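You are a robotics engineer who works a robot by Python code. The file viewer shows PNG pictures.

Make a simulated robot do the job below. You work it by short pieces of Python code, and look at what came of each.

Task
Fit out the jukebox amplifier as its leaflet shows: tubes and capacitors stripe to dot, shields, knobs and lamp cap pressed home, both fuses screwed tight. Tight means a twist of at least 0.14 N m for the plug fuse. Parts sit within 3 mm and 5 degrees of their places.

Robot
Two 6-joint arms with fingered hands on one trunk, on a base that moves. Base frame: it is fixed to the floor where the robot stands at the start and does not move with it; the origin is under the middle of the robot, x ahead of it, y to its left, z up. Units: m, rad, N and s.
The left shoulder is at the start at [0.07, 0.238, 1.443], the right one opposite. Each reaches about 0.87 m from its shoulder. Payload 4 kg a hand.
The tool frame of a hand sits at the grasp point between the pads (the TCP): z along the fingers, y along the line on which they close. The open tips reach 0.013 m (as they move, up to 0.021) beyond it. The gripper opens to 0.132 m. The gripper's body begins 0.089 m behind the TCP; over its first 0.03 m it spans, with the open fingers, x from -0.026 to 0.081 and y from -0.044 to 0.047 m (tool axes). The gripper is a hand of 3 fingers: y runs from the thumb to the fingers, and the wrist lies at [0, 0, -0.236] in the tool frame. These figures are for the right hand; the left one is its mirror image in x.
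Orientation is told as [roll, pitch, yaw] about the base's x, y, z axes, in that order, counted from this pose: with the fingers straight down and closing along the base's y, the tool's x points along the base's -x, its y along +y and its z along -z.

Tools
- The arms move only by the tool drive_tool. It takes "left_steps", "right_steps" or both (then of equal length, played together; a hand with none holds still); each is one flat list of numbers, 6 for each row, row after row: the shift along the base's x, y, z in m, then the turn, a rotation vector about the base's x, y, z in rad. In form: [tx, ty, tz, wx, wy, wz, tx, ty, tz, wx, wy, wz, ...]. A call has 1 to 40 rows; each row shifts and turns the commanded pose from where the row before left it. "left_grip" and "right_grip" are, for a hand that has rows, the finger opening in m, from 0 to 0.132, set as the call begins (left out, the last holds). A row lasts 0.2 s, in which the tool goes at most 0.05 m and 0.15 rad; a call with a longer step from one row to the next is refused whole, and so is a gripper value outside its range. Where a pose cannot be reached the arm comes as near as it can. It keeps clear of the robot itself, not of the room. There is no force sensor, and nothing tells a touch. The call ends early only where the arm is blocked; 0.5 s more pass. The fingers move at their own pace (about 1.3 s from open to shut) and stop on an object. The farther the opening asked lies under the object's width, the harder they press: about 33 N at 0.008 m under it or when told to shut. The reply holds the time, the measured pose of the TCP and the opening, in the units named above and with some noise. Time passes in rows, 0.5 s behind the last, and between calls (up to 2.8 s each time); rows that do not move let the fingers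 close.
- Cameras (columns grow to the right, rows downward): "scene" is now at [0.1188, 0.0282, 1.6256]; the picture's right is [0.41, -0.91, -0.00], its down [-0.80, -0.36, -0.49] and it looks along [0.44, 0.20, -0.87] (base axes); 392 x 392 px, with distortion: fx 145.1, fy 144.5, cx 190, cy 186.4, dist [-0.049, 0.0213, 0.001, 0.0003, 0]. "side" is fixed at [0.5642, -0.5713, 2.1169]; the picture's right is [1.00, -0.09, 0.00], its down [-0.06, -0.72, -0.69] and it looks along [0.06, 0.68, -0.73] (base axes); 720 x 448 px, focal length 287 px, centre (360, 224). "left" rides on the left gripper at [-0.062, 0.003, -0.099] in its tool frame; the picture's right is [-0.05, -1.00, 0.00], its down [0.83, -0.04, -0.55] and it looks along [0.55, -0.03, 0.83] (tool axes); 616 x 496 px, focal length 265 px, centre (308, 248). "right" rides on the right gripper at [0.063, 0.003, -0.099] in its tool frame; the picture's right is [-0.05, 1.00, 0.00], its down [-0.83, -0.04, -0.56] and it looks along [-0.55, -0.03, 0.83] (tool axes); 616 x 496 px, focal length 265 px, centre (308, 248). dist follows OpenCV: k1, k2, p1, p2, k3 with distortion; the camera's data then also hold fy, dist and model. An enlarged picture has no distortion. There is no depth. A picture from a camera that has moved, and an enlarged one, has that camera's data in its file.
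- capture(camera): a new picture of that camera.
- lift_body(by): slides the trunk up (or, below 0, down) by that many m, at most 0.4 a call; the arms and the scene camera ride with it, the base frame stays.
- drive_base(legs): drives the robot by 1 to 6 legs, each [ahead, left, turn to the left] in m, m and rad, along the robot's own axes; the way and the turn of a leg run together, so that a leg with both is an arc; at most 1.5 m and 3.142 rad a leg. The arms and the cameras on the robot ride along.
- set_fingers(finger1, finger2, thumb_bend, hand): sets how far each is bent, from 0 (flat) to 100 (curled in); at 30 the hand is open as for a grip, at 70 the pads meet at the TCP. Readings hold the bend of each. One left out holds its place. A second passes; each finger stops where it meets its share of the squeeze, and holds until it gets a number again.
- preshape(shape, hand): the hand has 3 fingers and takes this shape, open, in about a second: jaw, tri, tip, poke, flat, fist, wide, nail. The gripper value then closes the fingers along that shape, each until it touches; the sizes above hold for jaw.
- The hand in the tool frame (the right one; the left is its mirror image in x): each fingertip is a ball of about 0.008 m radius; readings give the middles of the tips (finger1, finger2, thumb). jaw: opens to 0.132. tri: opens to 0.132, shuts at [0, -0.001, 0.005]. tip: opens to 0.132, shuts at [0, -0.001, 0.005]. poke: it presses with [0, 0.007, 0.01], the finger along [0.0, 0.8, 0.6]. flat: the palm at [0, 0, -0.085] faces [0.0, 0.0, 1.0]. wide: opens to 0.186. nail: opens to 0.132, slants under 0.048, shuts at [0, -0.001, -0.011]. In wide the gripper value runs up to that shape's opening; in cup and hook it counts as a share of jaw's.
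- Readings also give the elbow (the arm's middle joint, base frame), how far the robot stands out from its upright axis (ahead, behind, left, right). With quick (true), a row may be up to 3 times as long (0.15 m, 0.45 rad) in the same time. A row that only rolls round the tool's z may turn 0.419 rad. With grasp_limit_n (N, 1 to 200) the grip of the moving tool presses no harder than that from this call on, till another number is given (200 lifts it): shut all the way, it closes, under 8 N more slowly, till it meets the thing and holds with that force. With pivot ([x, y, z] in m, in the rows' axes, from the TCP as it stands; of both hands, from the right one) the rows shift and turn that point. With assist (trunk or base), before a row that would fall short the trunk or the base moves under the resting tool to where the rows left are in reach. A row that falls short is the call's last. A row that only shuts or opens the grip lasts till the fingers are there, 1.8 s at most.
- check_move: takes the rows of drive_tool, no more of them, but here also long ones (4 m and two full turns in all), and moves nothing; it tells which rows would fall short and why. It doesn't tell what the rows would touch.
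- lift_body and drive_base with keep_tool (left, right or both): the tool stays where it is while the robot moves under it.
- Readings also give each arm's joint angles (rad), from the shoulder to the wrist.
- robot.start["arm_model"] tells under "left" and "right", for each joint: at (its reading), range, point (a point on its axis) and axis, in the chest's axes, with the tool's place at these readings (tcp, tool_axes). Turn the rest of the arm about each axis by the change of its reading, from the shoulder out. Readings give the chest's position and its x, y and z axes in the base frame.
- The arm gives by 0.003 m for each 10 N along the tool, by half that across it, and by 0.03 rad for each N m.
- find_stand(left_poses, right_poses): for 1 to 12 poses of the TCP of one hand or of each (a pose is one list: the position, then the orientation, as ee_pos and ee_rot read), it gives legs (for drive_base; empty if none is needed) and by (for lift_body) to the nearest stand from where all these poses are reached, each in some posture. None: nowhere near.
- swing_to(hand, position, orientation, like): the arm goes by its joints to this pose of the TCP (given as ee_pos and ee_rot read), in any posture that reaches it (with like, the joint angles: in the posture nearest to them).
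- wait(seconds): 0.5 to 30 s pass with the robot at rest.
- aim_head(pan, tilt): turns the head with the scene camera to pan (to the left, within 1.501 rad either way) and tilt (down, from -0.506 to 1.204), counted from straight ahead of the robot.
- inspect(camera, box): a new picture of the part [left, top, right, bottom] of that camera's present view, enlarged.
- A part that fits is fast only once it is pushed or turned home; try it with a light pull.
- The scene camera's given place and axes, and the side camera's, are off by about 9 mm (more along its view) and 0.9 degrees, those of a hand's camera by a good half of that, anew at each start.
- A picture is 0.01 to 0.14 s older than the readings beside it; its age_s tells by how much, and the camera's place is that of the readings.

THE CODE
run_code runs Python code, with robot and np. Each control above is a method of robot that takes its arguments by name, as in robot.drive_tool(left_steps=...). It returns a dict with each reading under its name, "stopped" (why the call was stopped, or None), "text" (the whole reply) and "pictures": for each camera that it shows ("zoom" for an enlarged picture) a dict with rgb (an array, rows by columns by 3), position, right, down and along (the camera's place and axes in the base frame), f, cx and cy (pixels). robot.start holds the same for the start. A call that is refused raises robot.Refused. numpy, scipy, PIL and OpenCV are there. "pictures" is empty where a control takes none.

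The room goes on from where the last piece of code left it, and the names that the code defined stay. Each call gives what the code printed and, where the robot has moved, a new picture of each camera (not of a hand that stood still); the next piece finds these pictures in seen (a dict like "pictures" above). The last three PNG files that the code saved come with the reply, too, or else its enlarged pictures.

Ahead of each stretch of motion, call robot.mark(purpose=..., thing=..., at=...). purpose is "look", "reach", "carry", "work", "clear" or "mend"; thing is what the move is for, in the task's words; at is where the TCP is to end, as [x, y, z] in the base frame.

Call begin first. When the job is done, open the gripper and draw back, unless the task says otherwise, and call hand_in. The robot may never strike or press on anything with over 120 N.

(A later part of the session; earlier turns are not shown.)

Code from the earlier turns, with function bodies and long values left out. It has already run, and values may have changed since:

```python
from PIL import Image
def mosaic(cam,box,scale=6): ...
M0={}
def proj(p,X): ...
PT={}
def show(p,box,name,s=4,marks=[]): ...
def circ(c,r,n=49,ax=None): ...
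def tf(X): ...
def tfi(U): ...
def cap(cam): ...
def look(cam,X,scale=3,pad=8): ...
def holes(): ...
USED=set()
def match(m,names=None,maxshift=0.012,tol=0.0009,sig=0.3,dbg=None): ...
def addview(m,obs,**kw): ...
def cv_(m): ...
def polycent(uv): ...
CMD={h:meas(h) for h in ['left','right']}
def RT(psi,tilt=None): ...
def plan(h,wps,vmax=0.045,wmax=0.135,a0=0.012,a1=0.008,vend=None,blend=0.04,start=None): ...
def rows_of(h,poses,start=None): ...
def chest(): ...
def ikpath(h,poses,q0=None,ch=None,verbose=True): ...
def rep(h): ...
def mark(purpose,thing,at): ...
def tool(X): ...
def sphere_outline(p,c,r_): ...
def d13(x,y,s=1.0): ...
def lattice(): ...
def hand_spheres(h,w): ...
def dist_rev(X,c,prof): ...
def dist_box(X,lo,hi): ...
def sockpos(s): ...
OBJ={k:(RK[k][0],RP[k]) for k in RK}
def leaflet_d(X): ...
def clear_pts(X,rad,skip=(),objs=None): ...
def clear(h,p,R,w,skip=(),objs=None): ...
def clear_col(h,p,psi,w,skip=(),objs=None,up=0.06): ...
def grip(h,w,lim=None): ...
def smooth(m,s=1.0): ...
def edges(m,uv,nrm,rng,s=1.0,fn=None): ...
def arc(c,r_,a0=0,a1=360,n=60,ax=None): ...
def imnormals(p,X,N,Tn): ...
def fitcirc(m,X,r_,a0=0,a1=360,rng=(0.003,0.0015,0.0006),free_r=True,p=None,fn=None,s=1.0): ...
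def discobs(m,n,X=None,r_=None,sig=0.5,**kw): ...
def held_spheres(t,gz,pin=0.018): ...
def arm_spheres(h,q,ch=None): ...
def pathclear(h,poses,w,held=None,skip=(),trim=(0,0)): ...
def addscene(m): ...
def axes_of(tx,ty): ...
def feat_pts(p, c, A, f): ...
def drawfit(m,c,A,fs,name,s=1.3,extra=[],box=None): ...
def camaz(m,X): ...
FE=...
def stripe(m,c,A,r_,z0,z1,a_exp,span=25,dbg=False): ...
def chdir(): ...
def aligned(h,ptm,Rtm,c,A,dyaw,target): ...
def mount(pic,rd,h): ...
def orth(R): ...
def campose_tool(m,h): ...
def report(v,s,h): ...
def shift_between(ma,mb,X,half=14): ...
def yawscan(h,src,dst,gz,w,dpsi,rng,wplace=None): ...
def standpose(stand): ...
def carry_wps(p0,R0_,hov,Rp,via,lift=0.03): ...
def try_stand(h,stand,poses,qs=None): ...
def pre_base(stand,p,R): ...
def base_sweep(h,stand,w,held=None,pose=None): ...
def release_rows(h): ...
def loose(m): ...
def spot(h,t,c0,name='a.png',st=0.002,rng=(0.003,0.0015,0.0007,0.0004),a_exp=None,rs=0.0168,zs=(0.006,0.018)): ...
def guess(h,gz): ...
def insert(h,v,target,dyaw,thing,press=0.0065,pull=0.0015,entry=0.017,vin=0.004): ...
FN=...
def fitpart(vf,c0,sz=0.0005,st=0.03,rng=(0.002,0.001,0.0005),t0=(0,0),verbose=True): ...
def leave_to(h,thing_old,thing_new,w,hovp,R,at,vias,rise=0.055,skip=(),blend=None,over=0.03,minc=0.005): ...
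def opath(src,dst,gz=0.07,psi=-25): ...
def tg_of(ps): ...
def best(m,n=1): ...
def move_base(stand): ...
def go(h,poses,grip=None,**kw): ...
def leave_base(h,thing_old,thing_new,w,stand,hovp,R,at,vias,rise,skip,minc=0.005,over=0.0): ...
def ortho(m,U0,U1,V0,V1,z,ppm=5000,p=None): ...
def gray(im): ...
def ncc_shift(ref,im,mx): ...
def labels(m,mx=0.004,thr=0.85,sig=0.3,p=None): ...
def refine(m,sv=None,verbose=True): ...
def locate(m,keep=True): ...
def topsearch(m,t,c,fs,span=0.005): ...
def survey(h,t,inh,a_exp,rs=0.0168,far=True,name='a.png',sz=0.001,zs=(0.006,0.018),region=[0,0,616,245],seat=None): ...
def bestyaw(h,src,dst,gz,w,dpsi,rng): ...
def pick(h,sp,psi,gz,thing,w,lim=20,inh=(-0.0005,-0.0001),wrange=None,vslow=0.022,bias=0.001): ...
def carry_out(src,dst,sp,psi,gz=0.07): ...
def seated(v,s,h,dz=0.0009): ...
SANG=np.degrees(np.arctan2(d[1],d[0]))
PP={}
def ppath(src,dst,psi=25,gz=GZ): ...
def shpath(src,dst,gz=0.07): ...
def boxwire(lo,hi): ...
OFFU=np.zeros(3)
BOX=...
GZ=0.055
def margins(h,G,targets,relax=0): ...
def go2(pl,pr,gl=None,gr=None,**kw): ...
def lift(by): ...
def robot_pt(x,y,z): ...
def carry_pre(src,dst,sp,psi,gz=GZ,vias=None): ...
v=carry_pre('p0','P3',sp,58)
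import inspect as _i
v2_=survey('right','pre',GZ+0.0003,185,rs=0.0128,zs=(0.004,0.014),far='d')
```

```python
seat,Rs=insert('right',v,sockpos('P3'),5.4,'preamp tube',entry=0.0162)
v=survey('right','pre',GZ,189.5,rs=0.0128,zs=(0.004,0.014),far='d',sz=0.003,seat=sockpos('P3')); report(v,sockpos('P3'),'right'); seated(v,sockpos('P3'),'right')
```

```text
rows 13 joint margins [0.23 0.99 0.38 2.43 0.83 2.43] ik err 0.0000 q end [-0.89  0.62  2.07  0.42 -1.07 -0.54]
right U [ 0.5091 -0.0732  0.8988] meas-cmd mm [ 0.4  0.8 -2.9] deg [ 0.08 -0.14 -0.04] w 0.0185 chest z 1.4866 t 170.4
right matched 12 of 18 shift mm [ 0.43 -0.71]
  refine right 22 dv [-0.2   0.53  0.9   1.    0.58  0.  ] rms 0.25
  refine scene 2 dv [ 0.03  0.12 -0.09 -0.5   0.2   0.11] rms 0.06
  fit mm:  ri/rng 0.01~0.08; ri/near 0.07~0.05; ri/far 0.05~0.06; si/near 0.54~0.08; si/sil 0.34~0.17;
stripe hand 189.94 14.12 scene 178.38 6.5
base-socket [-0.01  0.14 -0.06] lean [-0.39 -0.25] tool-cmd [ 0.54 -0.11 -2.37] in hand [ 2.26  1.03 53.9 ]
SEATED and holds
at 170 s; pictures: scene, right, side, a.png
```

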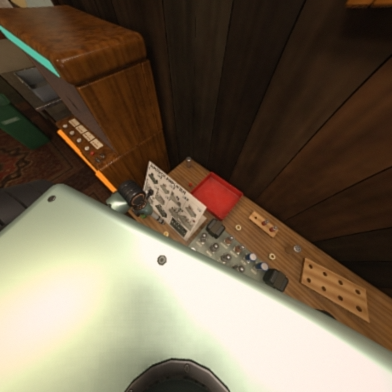

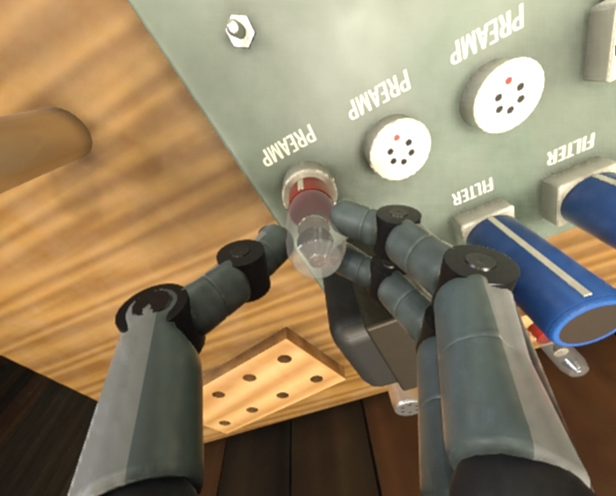

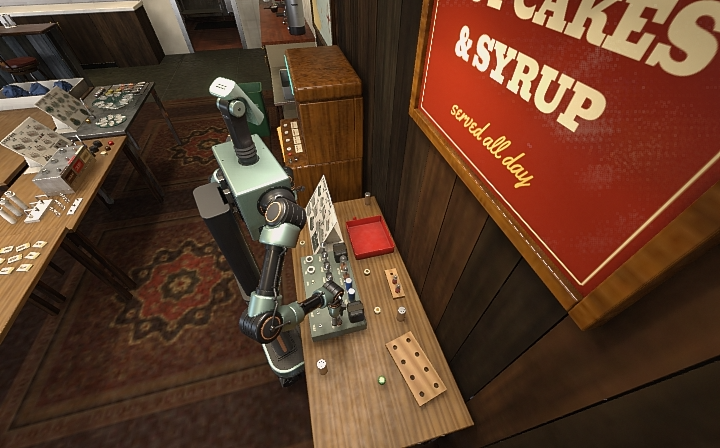

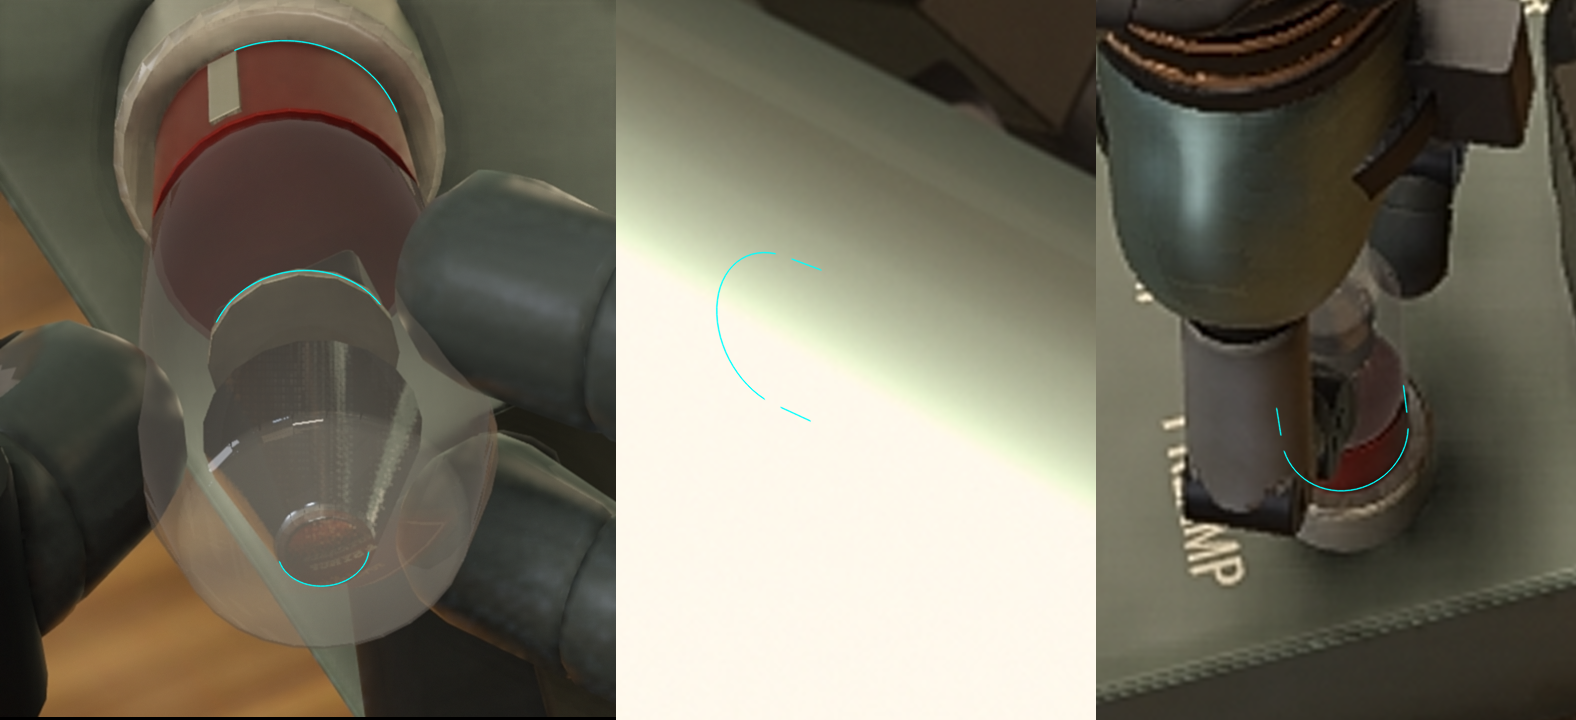

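```python
USED.add('P3'); OBJ['P3']=('pre',sockpos('P3'))
print(PP.keys() if hasattr(PP,'keys') else PP, GZ, SANG)
bestyaw('right','p1',sockpos('P2'),GZ,0.037,-87.35,range(20,80,5))
hovp=PP['p1']+[0,0,0.097] if hasattr(PP,'keys') else PP[1]+[0,0,0.097]
p0,Rc=CMD['right']
vias=[tfi([0.6,-0.045,0.975]),tfi([0.74,0.04,0.955])]
ps=plan('right',[(p0+[0,0,0.04],Rc,0.025)]+[(q,None) for q in vias]+[(hovp+[0,0,0.03],RT(46)),(hovp,RT(46))],blend=[0.015,0.1,0.1,0.03])
pathclear('right',ps,0.037,skip=['P3']); mm,em,Q=ikpath('right',ps); print(min(q[1] for q in Q))
print([round(clear('right',p,R,0.037)[0],4) for p,R in ps])
print(robot.check_move(right_steps=rows_of('right',ps))['text'])
```

```text
dict_keys(['p0', 'p1', 'p2']) 0.055 -83.12411716708854
[(20, 0.0053), (25, 0.007), (30, 0.0093), (35, 0.012), (40, 0.0149), (45, 0.0174), (50, 0.0146), (55, 0.0118), (60, 0.0094), (65, 0.0071), (70, 0.0051), (75, 0.0034)]
  clearance hand 0.0194 bandR row 0 of 15
  clearance arm 0.0519 wall row 14 of 15
rows 15 joint margins [0.19 0.48 0.3  2.29 0.32 0.88] ik err 0.0000 q end [ 0.43  0.08  0.92  0.08 -1.36 -2.12]
0.07991028157581666
[np.float64(0.0052), np.float64(0.0171), np.float64(0.0266), np.float64(0.0406), np.float64(0.0407), np.float64(0.039), np.float64(0.0505), np.float64(0.0779), np.float64(0.1049), np.float64(0.087), np.float64(0.0655), np.float64(0.056), np.float64(0.0417), np.float64(0.0297), np.float64(0.0245)]
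every row is in reach
right fingertips at the last pose, as now bent (base frame): [[0.796, 0.241, 0.871], [0.81, 0.26, 0.87], [0.83, 0.232, 0.871]]
at 170 s; pictures: scene, side
```

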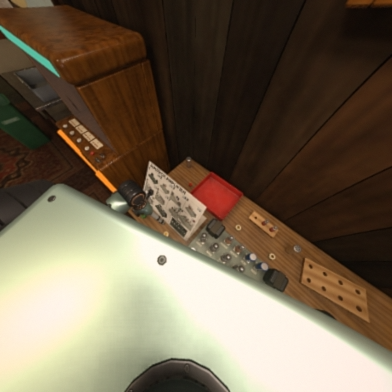

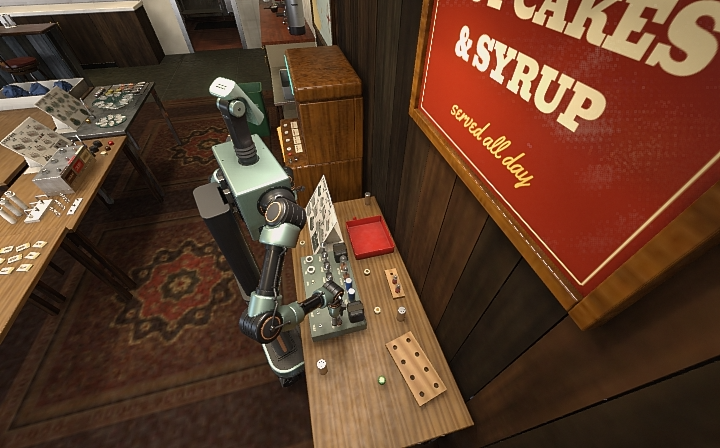

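```python
leave_to('right','preamp tube','preamp tube',0.037,hovp,RT(45),PP['p1']+[0,0,GZ],[tfi([0.6,-0.045,0.965]),tfi([0.74,0.04,0.95])],rise=0.04,skip=['P3'])
sp=spot('right','pre',PP['p1'],a_exp=277,rs=0.0128,zs=(0.004,0.014))
```

```text
clearance hand 0.0194 bandR row 0 of 15
  clearance arm 0.0519 wall row 14 of 15
right U [ 0.5104 -0.0731  0.9008] meas-cmd mm [ 1.8  0.9 -0.9] deg [-0.02 -0.23  0.07] w 0.036 chest z 1.4868 t 171.5
tips [[0.0121, 0.0266, 0.0058], [-0.012, 0.0262, 0.0056], [-0.0004, -0.0278, 0.0036]] [58.0, 59.0, 59.0]
rows 15 joint margins [0.19 0.48 0.3  2.31 0.34 0.9 ] ik err 0.0000 q end [ 0.43  0.08  0.92  0.08 -1.35 -2.1 ]
right U [0.8453 0.1021 0.8748] meas-cmd mm [-0.8  0.6 -1.8] deg [ 0.45 -0.12 -0.23] w 0.0359 chest z 1.487 t 175.7
  fit mm:  ri/rng 0.02~0.03; ri/near 0.11~0.08; ri/far 0.15~0.06;
part - expected [ 0.47 -0.5   0.07] lean [0.05 0.04] tool-cmd [ 0.29 -0.1  -0.33]
stripe (np.float64(279.56), np.float64(18.12))
at 176 s; pictures: scene, right, side, a.png
```

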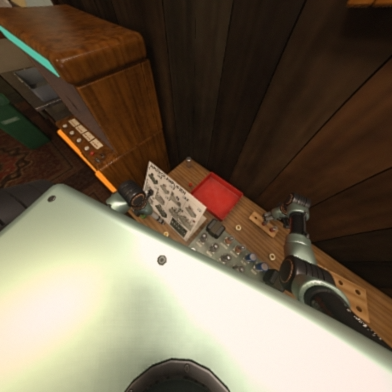

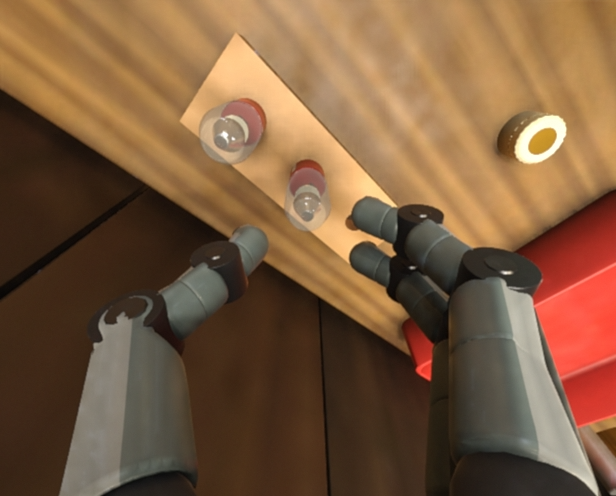

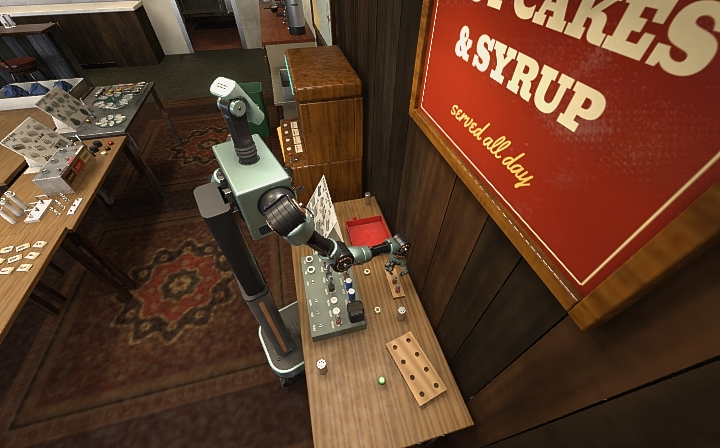

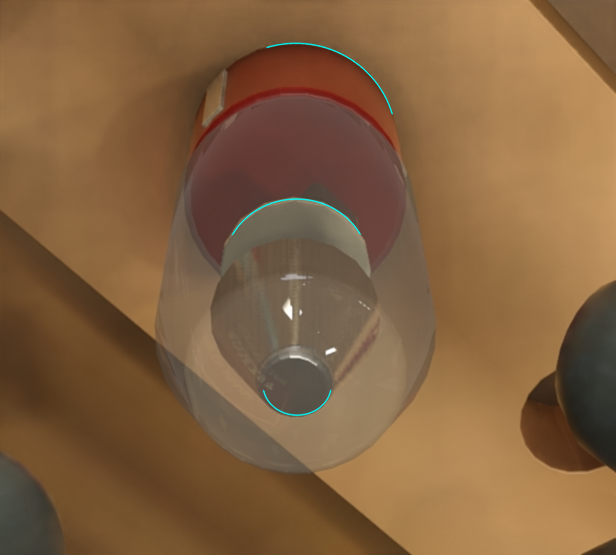

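```python
mk2=loose(look('right',circ(PT['k2'],0.02,9),6,10)); Image.fromarray(mk2['rgb']).save('k2.png')
v=carry_pre('p1','P2',sp,45,vias=[tfi([0.66,-0.02,0.992]),tfi([0.535,-0.018,0.992])])
```

```text
clear (np.float64(0.016585027289467202), 'trafoR') (np.float64(0.021360683422955478), 'p2') (np.float64(0.01911851826318697), 'p2') PSI -42.35326002495762
rows 19 joint margins [0.35 0.48 0.18 2.34 0.25 0.88] ik err 0.0000 q end [-0.78  0.31  2.16  0.23 -1.36 -0.35]
min q1 0.07454879521021868
  clearance hand 0.0214 p2 row 0 of 18
  clearance arm 0.0514 wall row 0 of 18
rows 4 joint margins [1.59 0.48 0.58 2.78 0.69 0.88] ik err 0.0000 q end [ 0.53  0.08  0.62  0.07 -1.15 -2.12]
right U [0.8469 0.1016 0.8342] meas-cmd mm [-0.6  0.9 -0.5] deg [-0.    0.32  0.28] w 0.0359 chest z 1.487 t 176.8
right U [0.8468 0.1015 0.8342] meas-cmd mm [-0.7  0.8 -0.5] deg [-0.    0.32  0.28] w 0.0182 chest z 1.4869 t 178.3
tips [[0.0125, 0.0153, 0.005], [-0.0117, 0.0151, 0.0053], [-0.0001, -0.0179, 0.004]] [66.0, 66.0, 64.0]
rows 18 joint margins [0.35 0.48 0.18 2.34 0.25 0.89] ik err 0.0000 q end [-0.78  0.31  2.16  0.23 -1.36 -0.35]
right U [ 0.5097 -0.0138  0.9169] meas-cmd mm [-0.  -0.  -1.7] deg [-0.25  0.07  0.14] w 0.0177 chest z 1.4866 t 182.9
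right matched 6 of 12 shift mm [1.78 0.6 ]
  refine right 19 dv [-1.83 -0.55  0.08  1.07 -0.49  2.03] rms 0.17
  refine scene 4 dv [ 0.08  0.15 -0.08 -0.53  0.38  0.3 ] rms 0.11
  fit mm:  ri/rng -0.04~0.15; ri/near 0.14~0.08; ri/far 0.06~0.06; si/near 0.15~0.18; si/sil -0.12~0.44;
stripe hand 196.19 15.12 scene 202.94 17.88
base-socket [-0.16  0.   17.71] lean [0.44 0.89] tool-cmd [-0.03 -0.65 -0.92] in hand [ 0.53  0.57 54.37]
at 183 s; pictures: scene, right, side, k2.png, a.png
```

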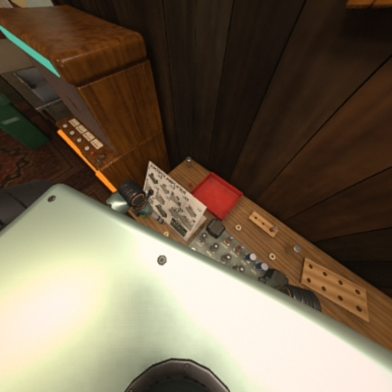

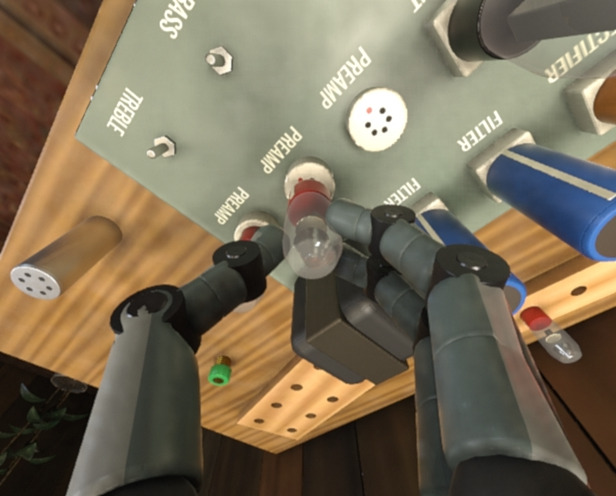

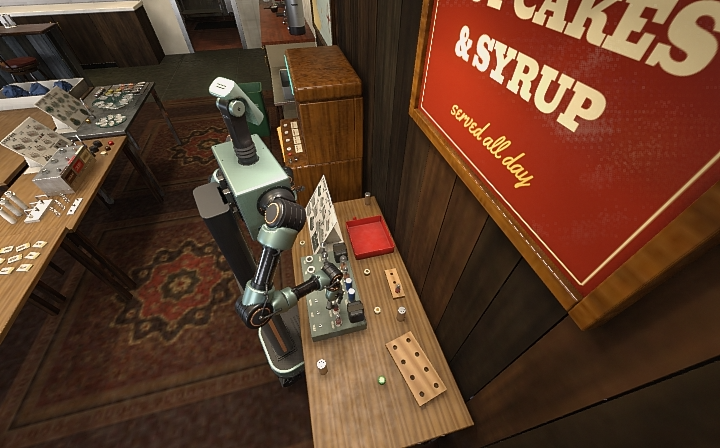

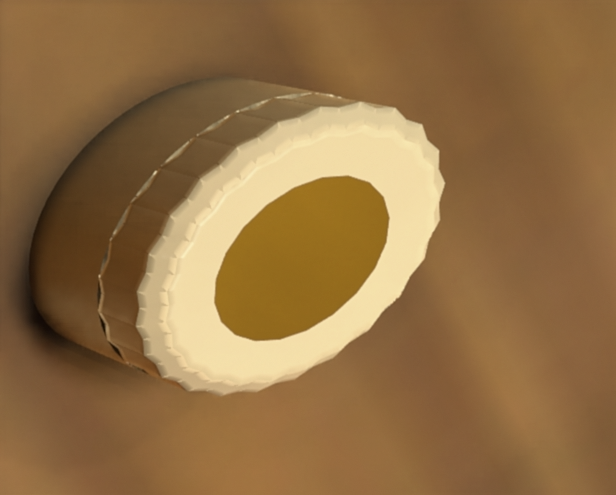

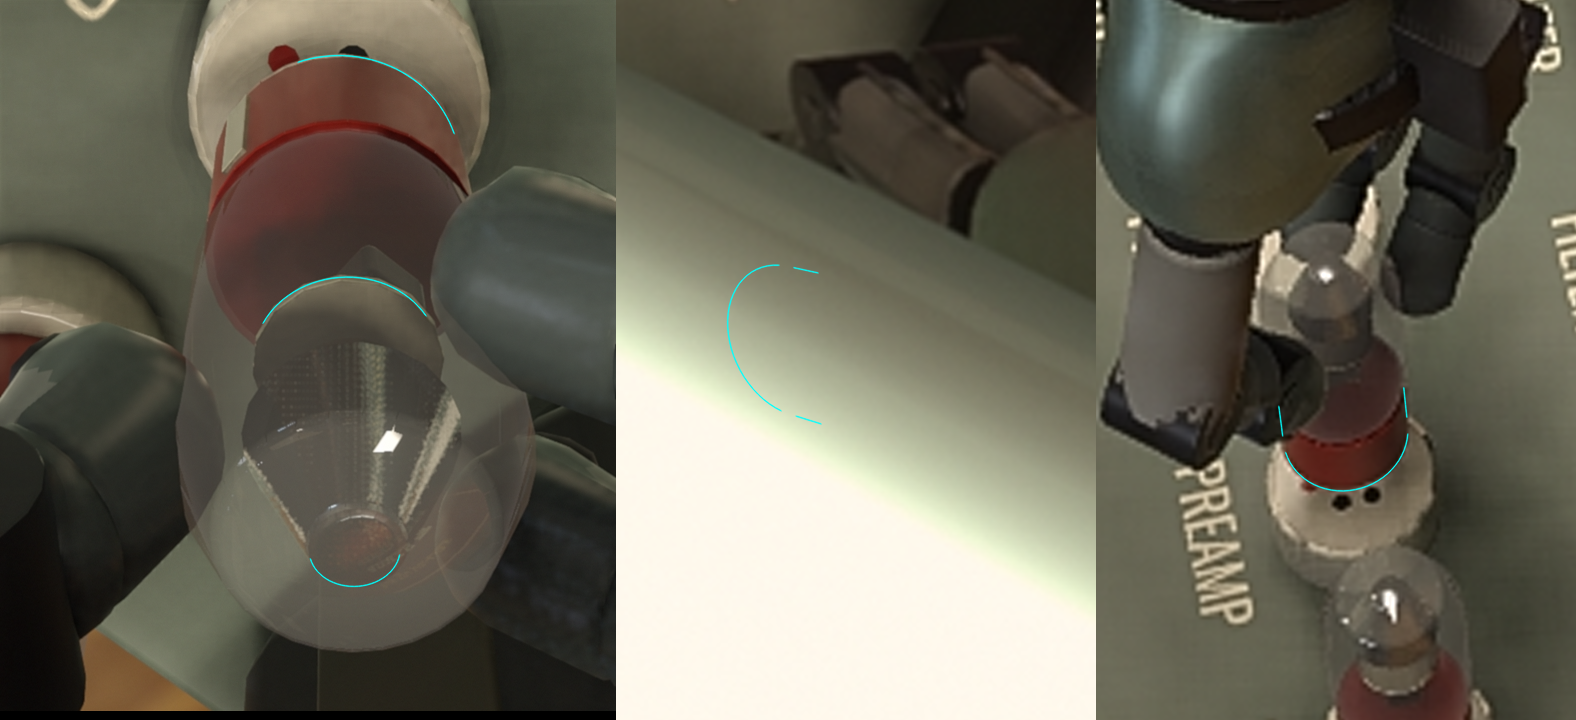

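```python
def stripe_draw(hh,c,A,a,rs=0.0128,hw=0.0015,z=(0.001,0.0165)):
    n=A@np.array([np.cos(np.radians(a)),np.sin(np.radians(a)),0]); t=np.cross(A[:,2],n)
    return np.array([c+rs*n+s*hw*t+A[:,2]*zz for s,zz in [(-1,z[0]),(1,z[0]),(1,z[1]),(-1,z[1]),(-1,z[0])]])
ims=[]
for o,a in [(v2_,184.4),(sp,276.9),(v,195)]:
    p=cv_(o['h']); P=stripe_draw(o['h'],o['c'],o['A'],a); uv=proj(p,P).mean(0)
    ims.append(np.vstack([show(p,[uv[0]-50,uv[1]-60,uv[0]+50,uv[1]+60],None,4),show(p,[uv[0]-50,uv[1]-60,uv[0]+50,uv[1]+60],None,4,[P])]))
    print(camaz(o['h'],o['c'])); print(stripe(o['h'],o['c'],o['A'],0.0128,0.004,0.014,a,dbg=True))
hm=min(i.shape[0] for i in ims); Image.fromarray(np.hstack([i[:hm] for i in ims])).save('a.png')
```

```text
157.84453402970658
[54, 55, 56, 56, 56, 58, 57, 57, 58, 58, 58, 60, 60, 60, 60, 60, 58, 62, 92, 122, 126, 126, 126, 126, 126, 126, 126, 126, 125, 125, 126, 131, 98, 63, 63, 62, 61, 61, 60, 60, 60, 60, 59, 58, 58, 58, 58, 57, 55, 54]
(np.float64(184.4), np.float64(14.25))
-128.85353399721
[37, 36, 36, 36, 36, 36, 36, 36, 36, 36, 36, 36, 37, 38, 38, 39, 40, 40, 46, 68, 73, 76, 85, 82, 80, 79, 78, 78, 78, 78, 78, 78, 78, 76, 76, 74, 68, 54, 42, 40, 40, 40, 40, 41, 42, 42, 44, 45, 46, 47]
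(np.float64(279.52), np.float64(18.0))
144.22019049642424
[62, 62, 63, 64, 64, 64, 64, 64, 64, 64, 62, 62, 61, 60, 60, 61, 64, 67, 71, 112, 133, 133, 132, 132, 132, 132, 131, 130, 131, 131, 132, 134, 136, 123, 88, 66, 64, 65, 67, 68, 68, 69, 70, 73, 78, 87, 100, 108, 86, 79]
(np.float64(196.19), np.float64(15.12))
at 183 s; pictures: a.png
```

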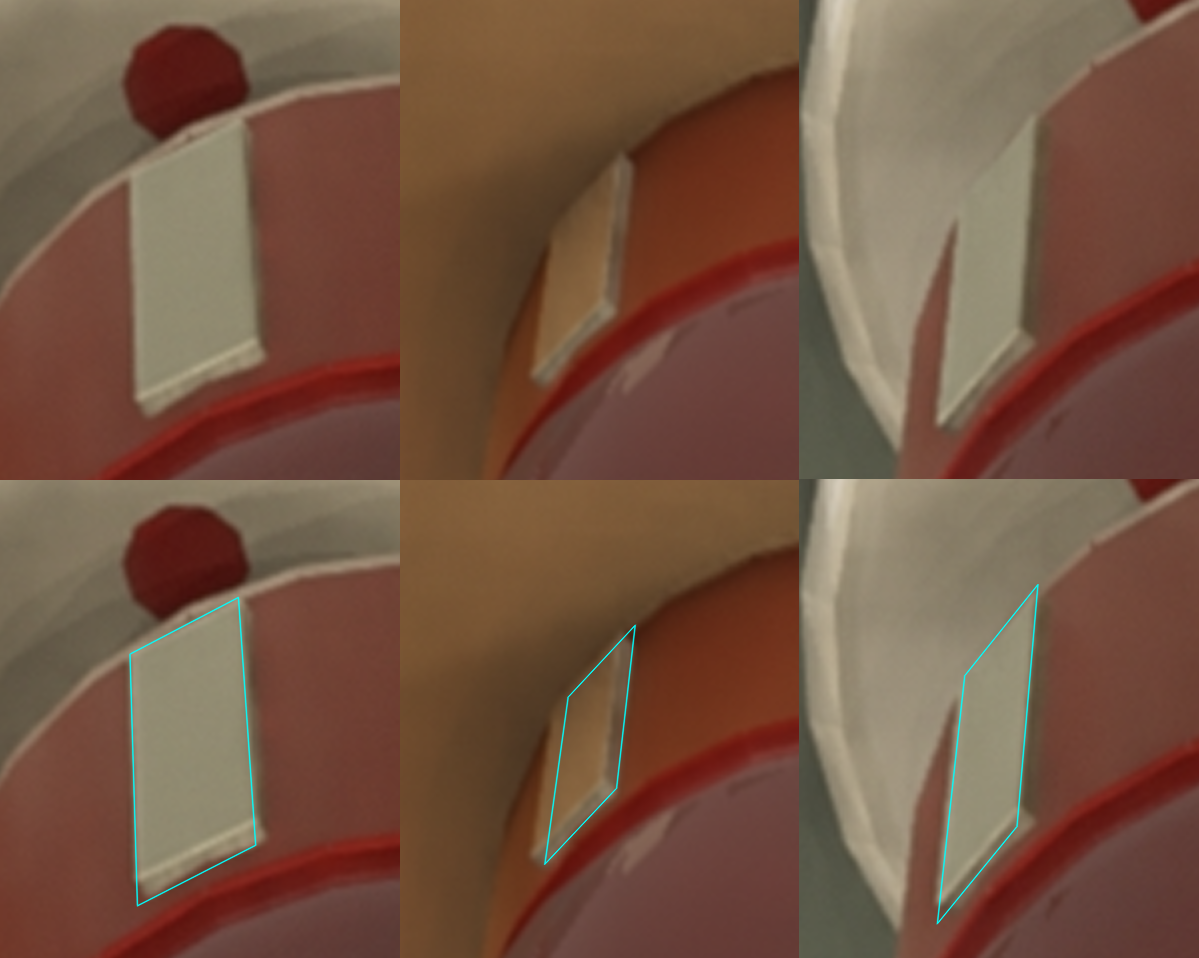

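```python
seat,Rs=insert('right',v,sockpos('P2'),-5.8,'preamp tube',entry=0.016)
v=survey('right','pre',GZ,189.5,rs=0.0128,zs=(0.004,0.014),far='d',sz=0.003,seat=sockpos('P2')); report(v,sockpos('P2'),'right'); seated(v,sockpos('P2'),'right')
```

```text
rows 13 joint margins [0.37 0.69 0.36 2.62 0.65 2.66] ik err 0.0000 q end [-0.77  0.3   2.1   0.23 -1.3  -0.27]
right U [ 0.5098 -0.0145  0.8994] meas-cmd mm [ 0.5  0.8 -2. ] deg [ 0.22 -0.22  0.12] w 0.0177 chest z 1.4871 t 185.8
right matched 6 of 12 shift mm [0.56 0.48]
  refine right 18 dv [-0.8  -0.24 -0.08  1.4   0.68  1.29] rms 0.19
  refine scene 4 dv [ 0.06  0.16 -0.11 -0.61  0.39  0.35] rms 0.11
  fit mm:  ri/rng -0.02~0.06; ri/near 0.07~0.03; ri/far 0.04~0.03; si/near 0.61~0.10; si/sil 0.13~0.75;
stripe hand 190.31 14.88 scene 200.81 14.38
base-socket [-0.27  0.19  0.23] lean [-0.08  0.16] tool-cmd [-0.06 -0.24 -1.9 ] in hand [ 0.94  0.5  53.74]
SEATED and holds
at 186 s; pictures: scene, right, side, a.png
```

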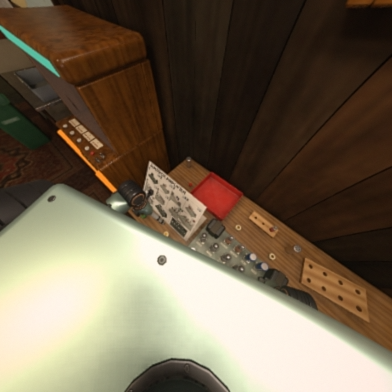

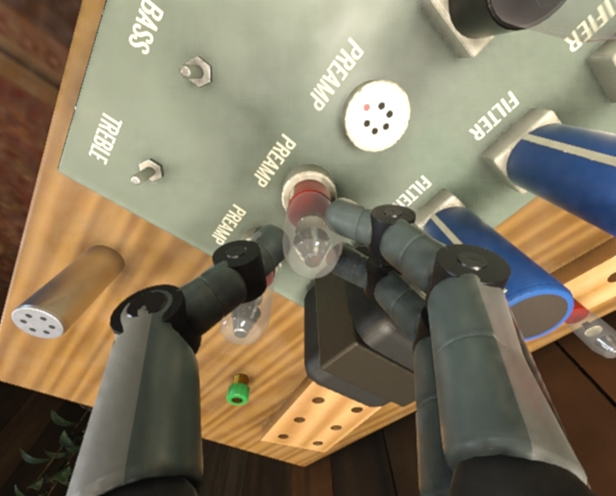

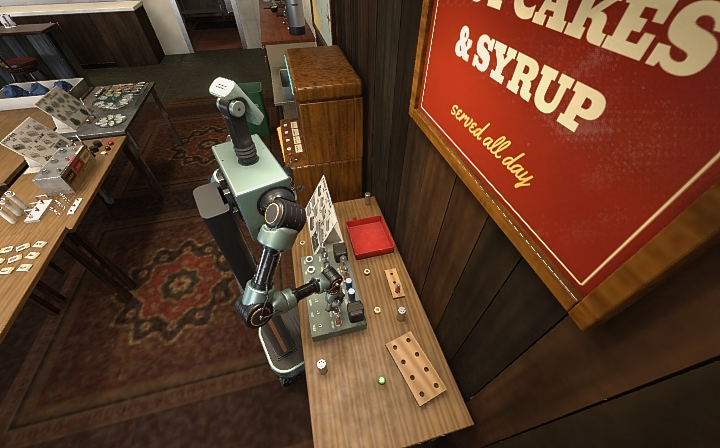

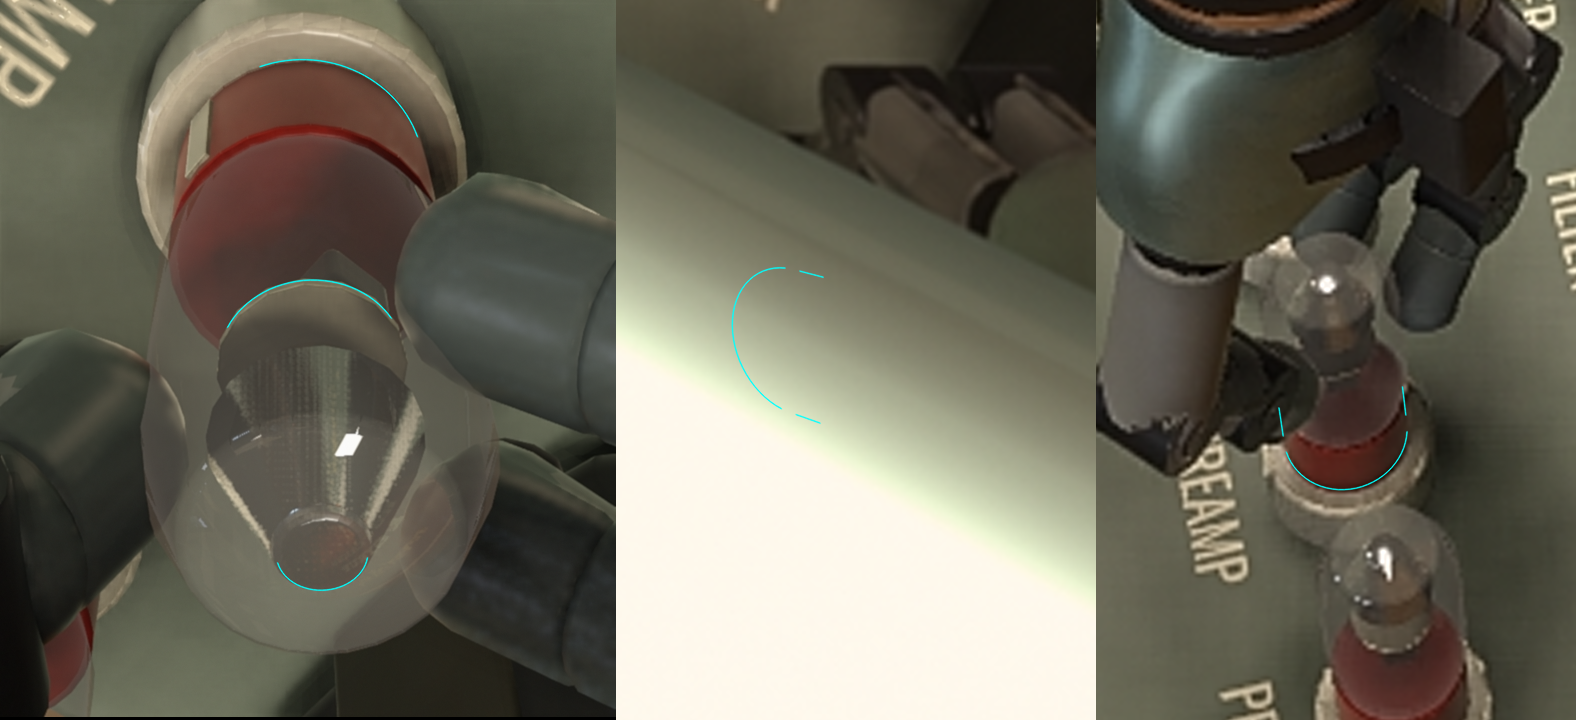

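```python
USED.add('P2'); OBJ['P2']=('pre',sockpos('P2'))
vP2=v
mS=mosaic('right',[120,40,230,200],6); mS['view']=v['m']['view']; Image.fromarray(mS['rgb']).save('a.png')
mA=mosaic('right',[0,235,130,345],6); mA['view']=v['m']['view']
mF=mosaic('right',[190,350,293,433],6); mF['view']=v['m']['view']; 
Hh=max(mA['rgb'].shape[0],mF['rgb'].shape[0]); Image.fromarray(np.hstack([np.pad(i,((0,Hh-i.shape[0]),(0,0),(0,0))) for i in (mA['rgb'],mF['rgb'])])).save('b.png')
bestyaw('right','p2',sockpos('P1'),GZ,0.037,-87.35,range(0,60,4))
yawscan('right','p2',sockpos('P1'),GZ,0.034,-87.35,range(12,40,4))
```

```text
[(0, 0.0155), (4, 0.0156), (8, 0.0161), (12, 0.0171), (16, 0.0165), (20, 0.0138), (24, 0.011), (28, 0.0082), (32, 0.0055), (36, 0.0029), (40, 0.0003), (44, -0.0022), (48, -0.0044), (52, -0.0065), (56, -0.0099)]
12 0.0416 srack | place -75 0.0175 F2
16 0.0416 srack | place -71 0.0162 O4
20 0.0416 srack | place -67 0.0135 O4
24 0.0416 srack | place -63 0.0108 O4
28 0.0416 srack | place -59 0.0081 O4
32 0.0416 srack | place -55 0.0055 O4
36 0.0416 srack | place -51 0.0029 O4
at 186 s; pictures: a.png, b.png
```

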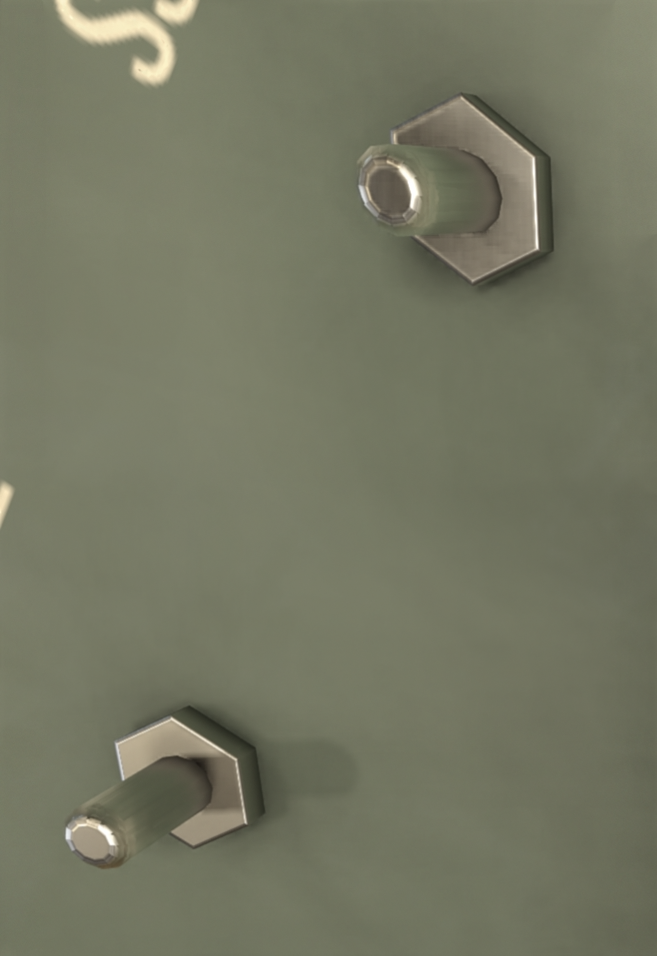

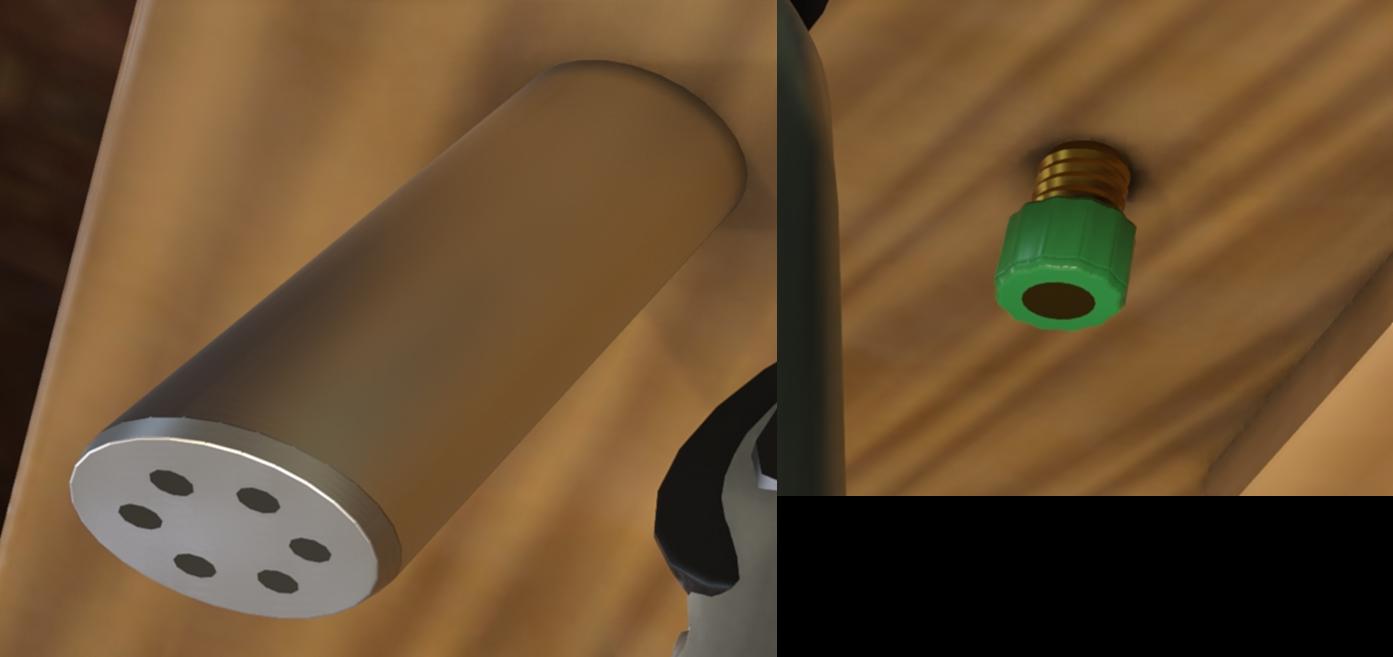

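```python
def dry_pre(src,dst,c,psi,vs,gz=GZ):
    hs=held_spheres('pre',gz,0.014); g=c+[0,0,gz]; hov=sockpos(dst)+[0,0,gz+0.018]; PSI=psi+chdir()-360-SANG
    if PSI<-180: PSI+=360
    w=lambda g:[(g+[0,0,0.028],RT(psi),0.015),(g+tfi([-0.07,-0.03,0.125]),None)]+[(q,None) for q in vs]+[(hov+[0,0,0.035],RT(PSI)),(hov,RT(PSI))]
    bl=[0.005,0.06]+[0.05]*(len(vs)-1)+[0.025,0.02]
    o_=OBJ.pop(src); ps=plan('right',w(g),blend=bl,start=(g,RT(psi)))
    c1=min((clear_pts(hs[:,:3]@R.T+p,hs[:,3]) for p,R in ps[3:]),key=lambda t:t[0]); c2=min((clear('right',p,R,0.02) for p,R in ps),key=lambda t:t[0]); print('clear',c1,c2,'PSI',PSI)
    q0=ikpath('right',plan('right',[(g,RT(psi))]),verbose=False)[2][-1]
    mm,em,Q=ikpath('right',[(g,RT(psi))]+ps,q0=q0); print('min q1',min(q[1] for q in Q),'end q1',Q[-1][1]); OBJ[src]=o_
    print(min((clear_pts(arm_spheres('right',q)[:,:3],arm_spheres('right',q)[:,3]) for q in Q),key=lambda t:t[0]))
    return ps
for vs in ([[0.66,-0.025,0.992],[0.54,-0.01,0.998]],[[0.66,0.0,1.004],[0.535,0.03,1.004]],[[0.66,-0.02,0.995],[0.55,-0.015,0.995],[0.52,0.035,0.985]]):
    ps=dry_pre('p2','P1',PP['p2'],20,[tfi(q) for q in vs])
```

```text
clear (np.float64(0.016321082541124618), 'P2') (np.float64(0.014146536675224176), 'O4') PSI -67.35326002495762
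rows 19 joint margins [0.43 0.39 0.16 2.33 0.29 1.25] ik err 0.0000 q end [-0.7  -0.01  2.15 -0.01 -1.45 -0.1 ]
min q1 -0.012538652411365701 end q1 -0.01213251298653322
(np.float64(0.054448286800223886), 'wall')
clear (np.float64(0.012928504813365342), 'F2') (np.float64(0.014146536675224176), 'O4') PSI -67.35326002495762
rows 19 joint margins [0.44 0.39 0.14 2.44 0.24 1.25] ik err 0.0000 q end [-0.7  -0.01  2.15 -0.01 -1.45 -0.1 ]
min q1 -0.012791927100573735 end q1 -0.012132512955408984
(np.float64(0.054448286800223886), 'wall')
clear (np.float64(0.019102943671824593), 'trafoR') (np.float64(0.014146536675224176), 'O4') PSI -67.35326002495762
rows 19 joint margins [0.43 0.39 0.16 2.34 0.28 1.25] ik err 0.0000 q end [-0.7  -0.01  2.15 -0.01 -1.45 -0.1 ]
min q1 -0.013393755801344418 end q1 -0.012132512949284472
(np.float64(0.054448286800223886), 'wall')
at 186 s; pictures: none, as the robot has not moved
```

```python
leave_to('right','preamp tube','preamp tube',0.037,PP['p2']+[0,0,0.097],RT(20),PP['p2']+[0,0,GZ],[tfi([0.59,-0.012,0.968]),tfi([0.74,0.02,0.95])],rise=0.04,skip=['P2'])
sp=spot('right','pre',PP['p2'],a_exp=277,rs=0.0128,zs=(0.004,0.014))
mk3=loose(look('right',circ(PT['k3'],0.02,9),6,10)); mshB2=loose(look('right',np.r_[circ(OBJ['shB'][1],0.022,9),circ(OBJ['shB'][1]+[0,0,0.09],0.022,9)],6,10)); Image.fromarray(mshB2['rgb']).save('b.png')
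```

```text
clearance hand 0.0162 trafoR row 0 of 15
  clearance arm 0.0544 wall row 14 of 15
right U [ 0.51   -0.0139  0.9027] meas-cmd mm [0.7 1.4 1.3] deg [ 0.14 -0.3   0.12] w 0.0356 chest z 1.4881 t 186.9
tips [[0.0115, 0.0258, 0.0057], [-0.0113, 0.0261, 0.0066], [-0.0008, -0.0278, 0.004]] [59.0, 59.0, 59.0]
rows 15 joint margins [0.35 0.58 0.28 2.46 0.33 1.28] ik err 0.0000 q end [ 0.37  0.18  0.98  0.17 -1.36 -1.72]
right U [0.8453 0.0486 0.8753] meas-cmd mm [ 1.8  2.1 -1.3] deg [0.04 0.38 0.01] w 0.0364 chest z 1.4873 t 190.4
  fit mm:  ri/rng -0.03~0.04; ri/near 0.09~0.04; ri/far 0.06~0.04;
part - expected [0.3  0.06 0.03] lean [ 0. -0.] tool-cmd [ 2.01  1.51 -0.62]
stripe (np.float64(285.12), np.float64(13.5))
Traceback (most recent call last):
  File "code97", line 3, in <module>
    mk3=loose(look('right',circ(PT['k3'],0.02,9),6,10)); mshB2=loose(look('right',np.r_[circ(OBJ['shB'][1],0.022,9),circ(OBJ['shB'][1]+[0,0,0.09],0.022,9)],6,10)); Image.fromarray(mshB2['rgb']).save('b.png')
  File "code46", line 2, in loose
    def loose(m): m['view']=dict(cam=m['cam'],pic={a:b for a,b in m.items() if a!='rgb'},obs={},dv=np.zeros(6)); return m
                                     ~^^^^^^^
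TypeError: 'NoneType' object is not subscriptable
at 190 s; pictures: scene, right, side, a.png
```

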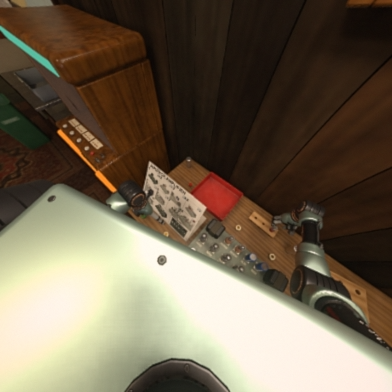

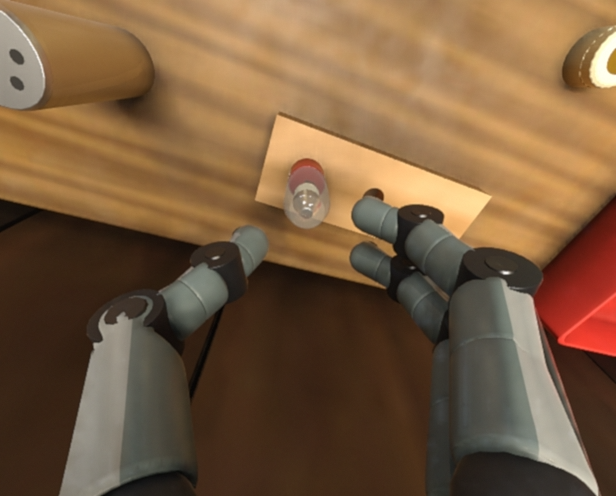

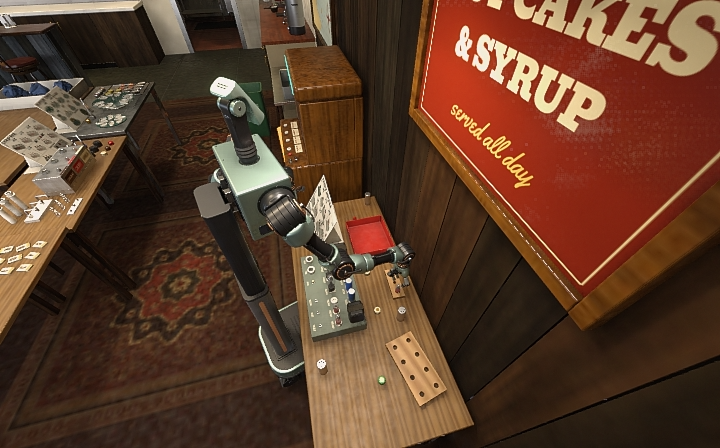

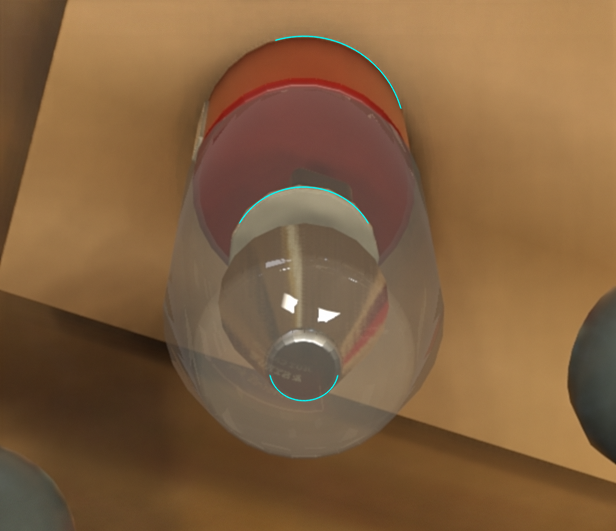

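```python
mshB2=loose(look('right',np.r_[circ(OBJ['shB'][1],0.022,9),circ(OBJ['shB'][1]+[0,0,0.09],0.022,9)],6,10))
d0=look('side',[sp['c']],6); d0['view']=M0['side']['view']
o_=OBJ.pop('p2')
g=pick('right',sp,20,GZ,'preamp tube',0.037,wrange=(0.012,0.026),inh=(-0.0003,0.0003))
d1=look('side',[sp['c']],6); d1['view']=M0['side']['view']
hq=loose(look('right',np.r_[circ(sp['c'],0.014,9),circ(sp['c']+[0,0,0.066],0.009,9)],6,8))
cq,Aq=fitpart([(hq,FE['pre']['hand'],1)],sp['c'],sz=0.0003,st=0.02,rng=(0.003,0.0015,0.0007,0.0004)); print(tf(cq-sp['c'])*1000,np.degrees(Aq[:2,2]))
ims=[]
for d in (d0,d1):
    uv=proj(cv_(d),sp['c']+[0,0,0.02]); ims.append(show(cv_(d),[uv[0]-40,uv[1]-50,uv[0]+40,uv[1]+50],None,6,[circ(sp['c'],0.0125)]))
    print(stripe(d,sp['c'],np.eye(3),0.0128,0.004,0.014,277,dbg=True), camaz(d,sp['c']))
ims.append(drawfit(hq,cq,Aq,FE['pre']['hand'],None,1.0))
Hh=max(i.shape[0] for i in ims); Image.fromarray(np.hstack([np.pad(i,((0,Hh-i.shape[0]),(0,0),(0,0))) for i in ims])).save('a.png')
```

```text
rows 4 joint margins [1.53 0.57 0.71 2.69 0.67 1.25] ik err 0.0000 q end [ 0.44  0.17  0.74  0.16 -1.19 -1.75]
right U [0.8426 0.0463 0.8341] meas-cmd mm [-2.1 -0.  -0.5] deg [ 0.09 -0.09  0.13] w 0.0364 chest z 1.4873 t 191.7
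right U [0.8428 0.046  0.8343] meas-cmd mm [-1.8 -0.3 -0.3] deg [-0.01 -0.13 -0.1 ] w 0.0179 chest z 1.4872 t 193.3
tips [[0.0123, 0.016, 0.0044], [-0.0116, 0.0155, 0.0055], [-0.0003, -0.0172, 0.0039]] [66.0, 65.0, 64.0]
  fit mm:  ri/rng -0.02~0.06; ri/near 0.12~0.06; ri/far 0.13~0.11;
[-0.8376  0.356   0.1484] [-0.0468  1.5323]
[18, 18, 18, 18, 18, 18, 17, 17, 16, 16, 12, 12, 10, 14, 24, 38, 56, 69, 75, 76, 77, 72, 65, 62, 62, 66, 70, 70, 64, 56, 45, 32, 24, 16, 11, 9, 10, 12, 13, 14, 15, 16, 16, 16, 16, 16, 16, 16, 16, 16]
(np.float64(274.69), np.float64(15.12)) -108.9378464655911
[18, 16, 14, 12, 11, 11, 17, 28, 44, 64, 82, 87, 85, 78, 71, 70, 68, 72, 74, 74, 72, 65, 54, 41, 27, 16, 11, 9, 9, 10, 11, 12, 13, 13, 13, 13, 14, 14, 14, 14, 14, 14, 14, 13, 13, 13, 13, 13, 13, 14]
(np.float64(267.38), np.float64(14.5)) -108.9378464655911
at 193 s; pictures: scene, right, side, a.png
```

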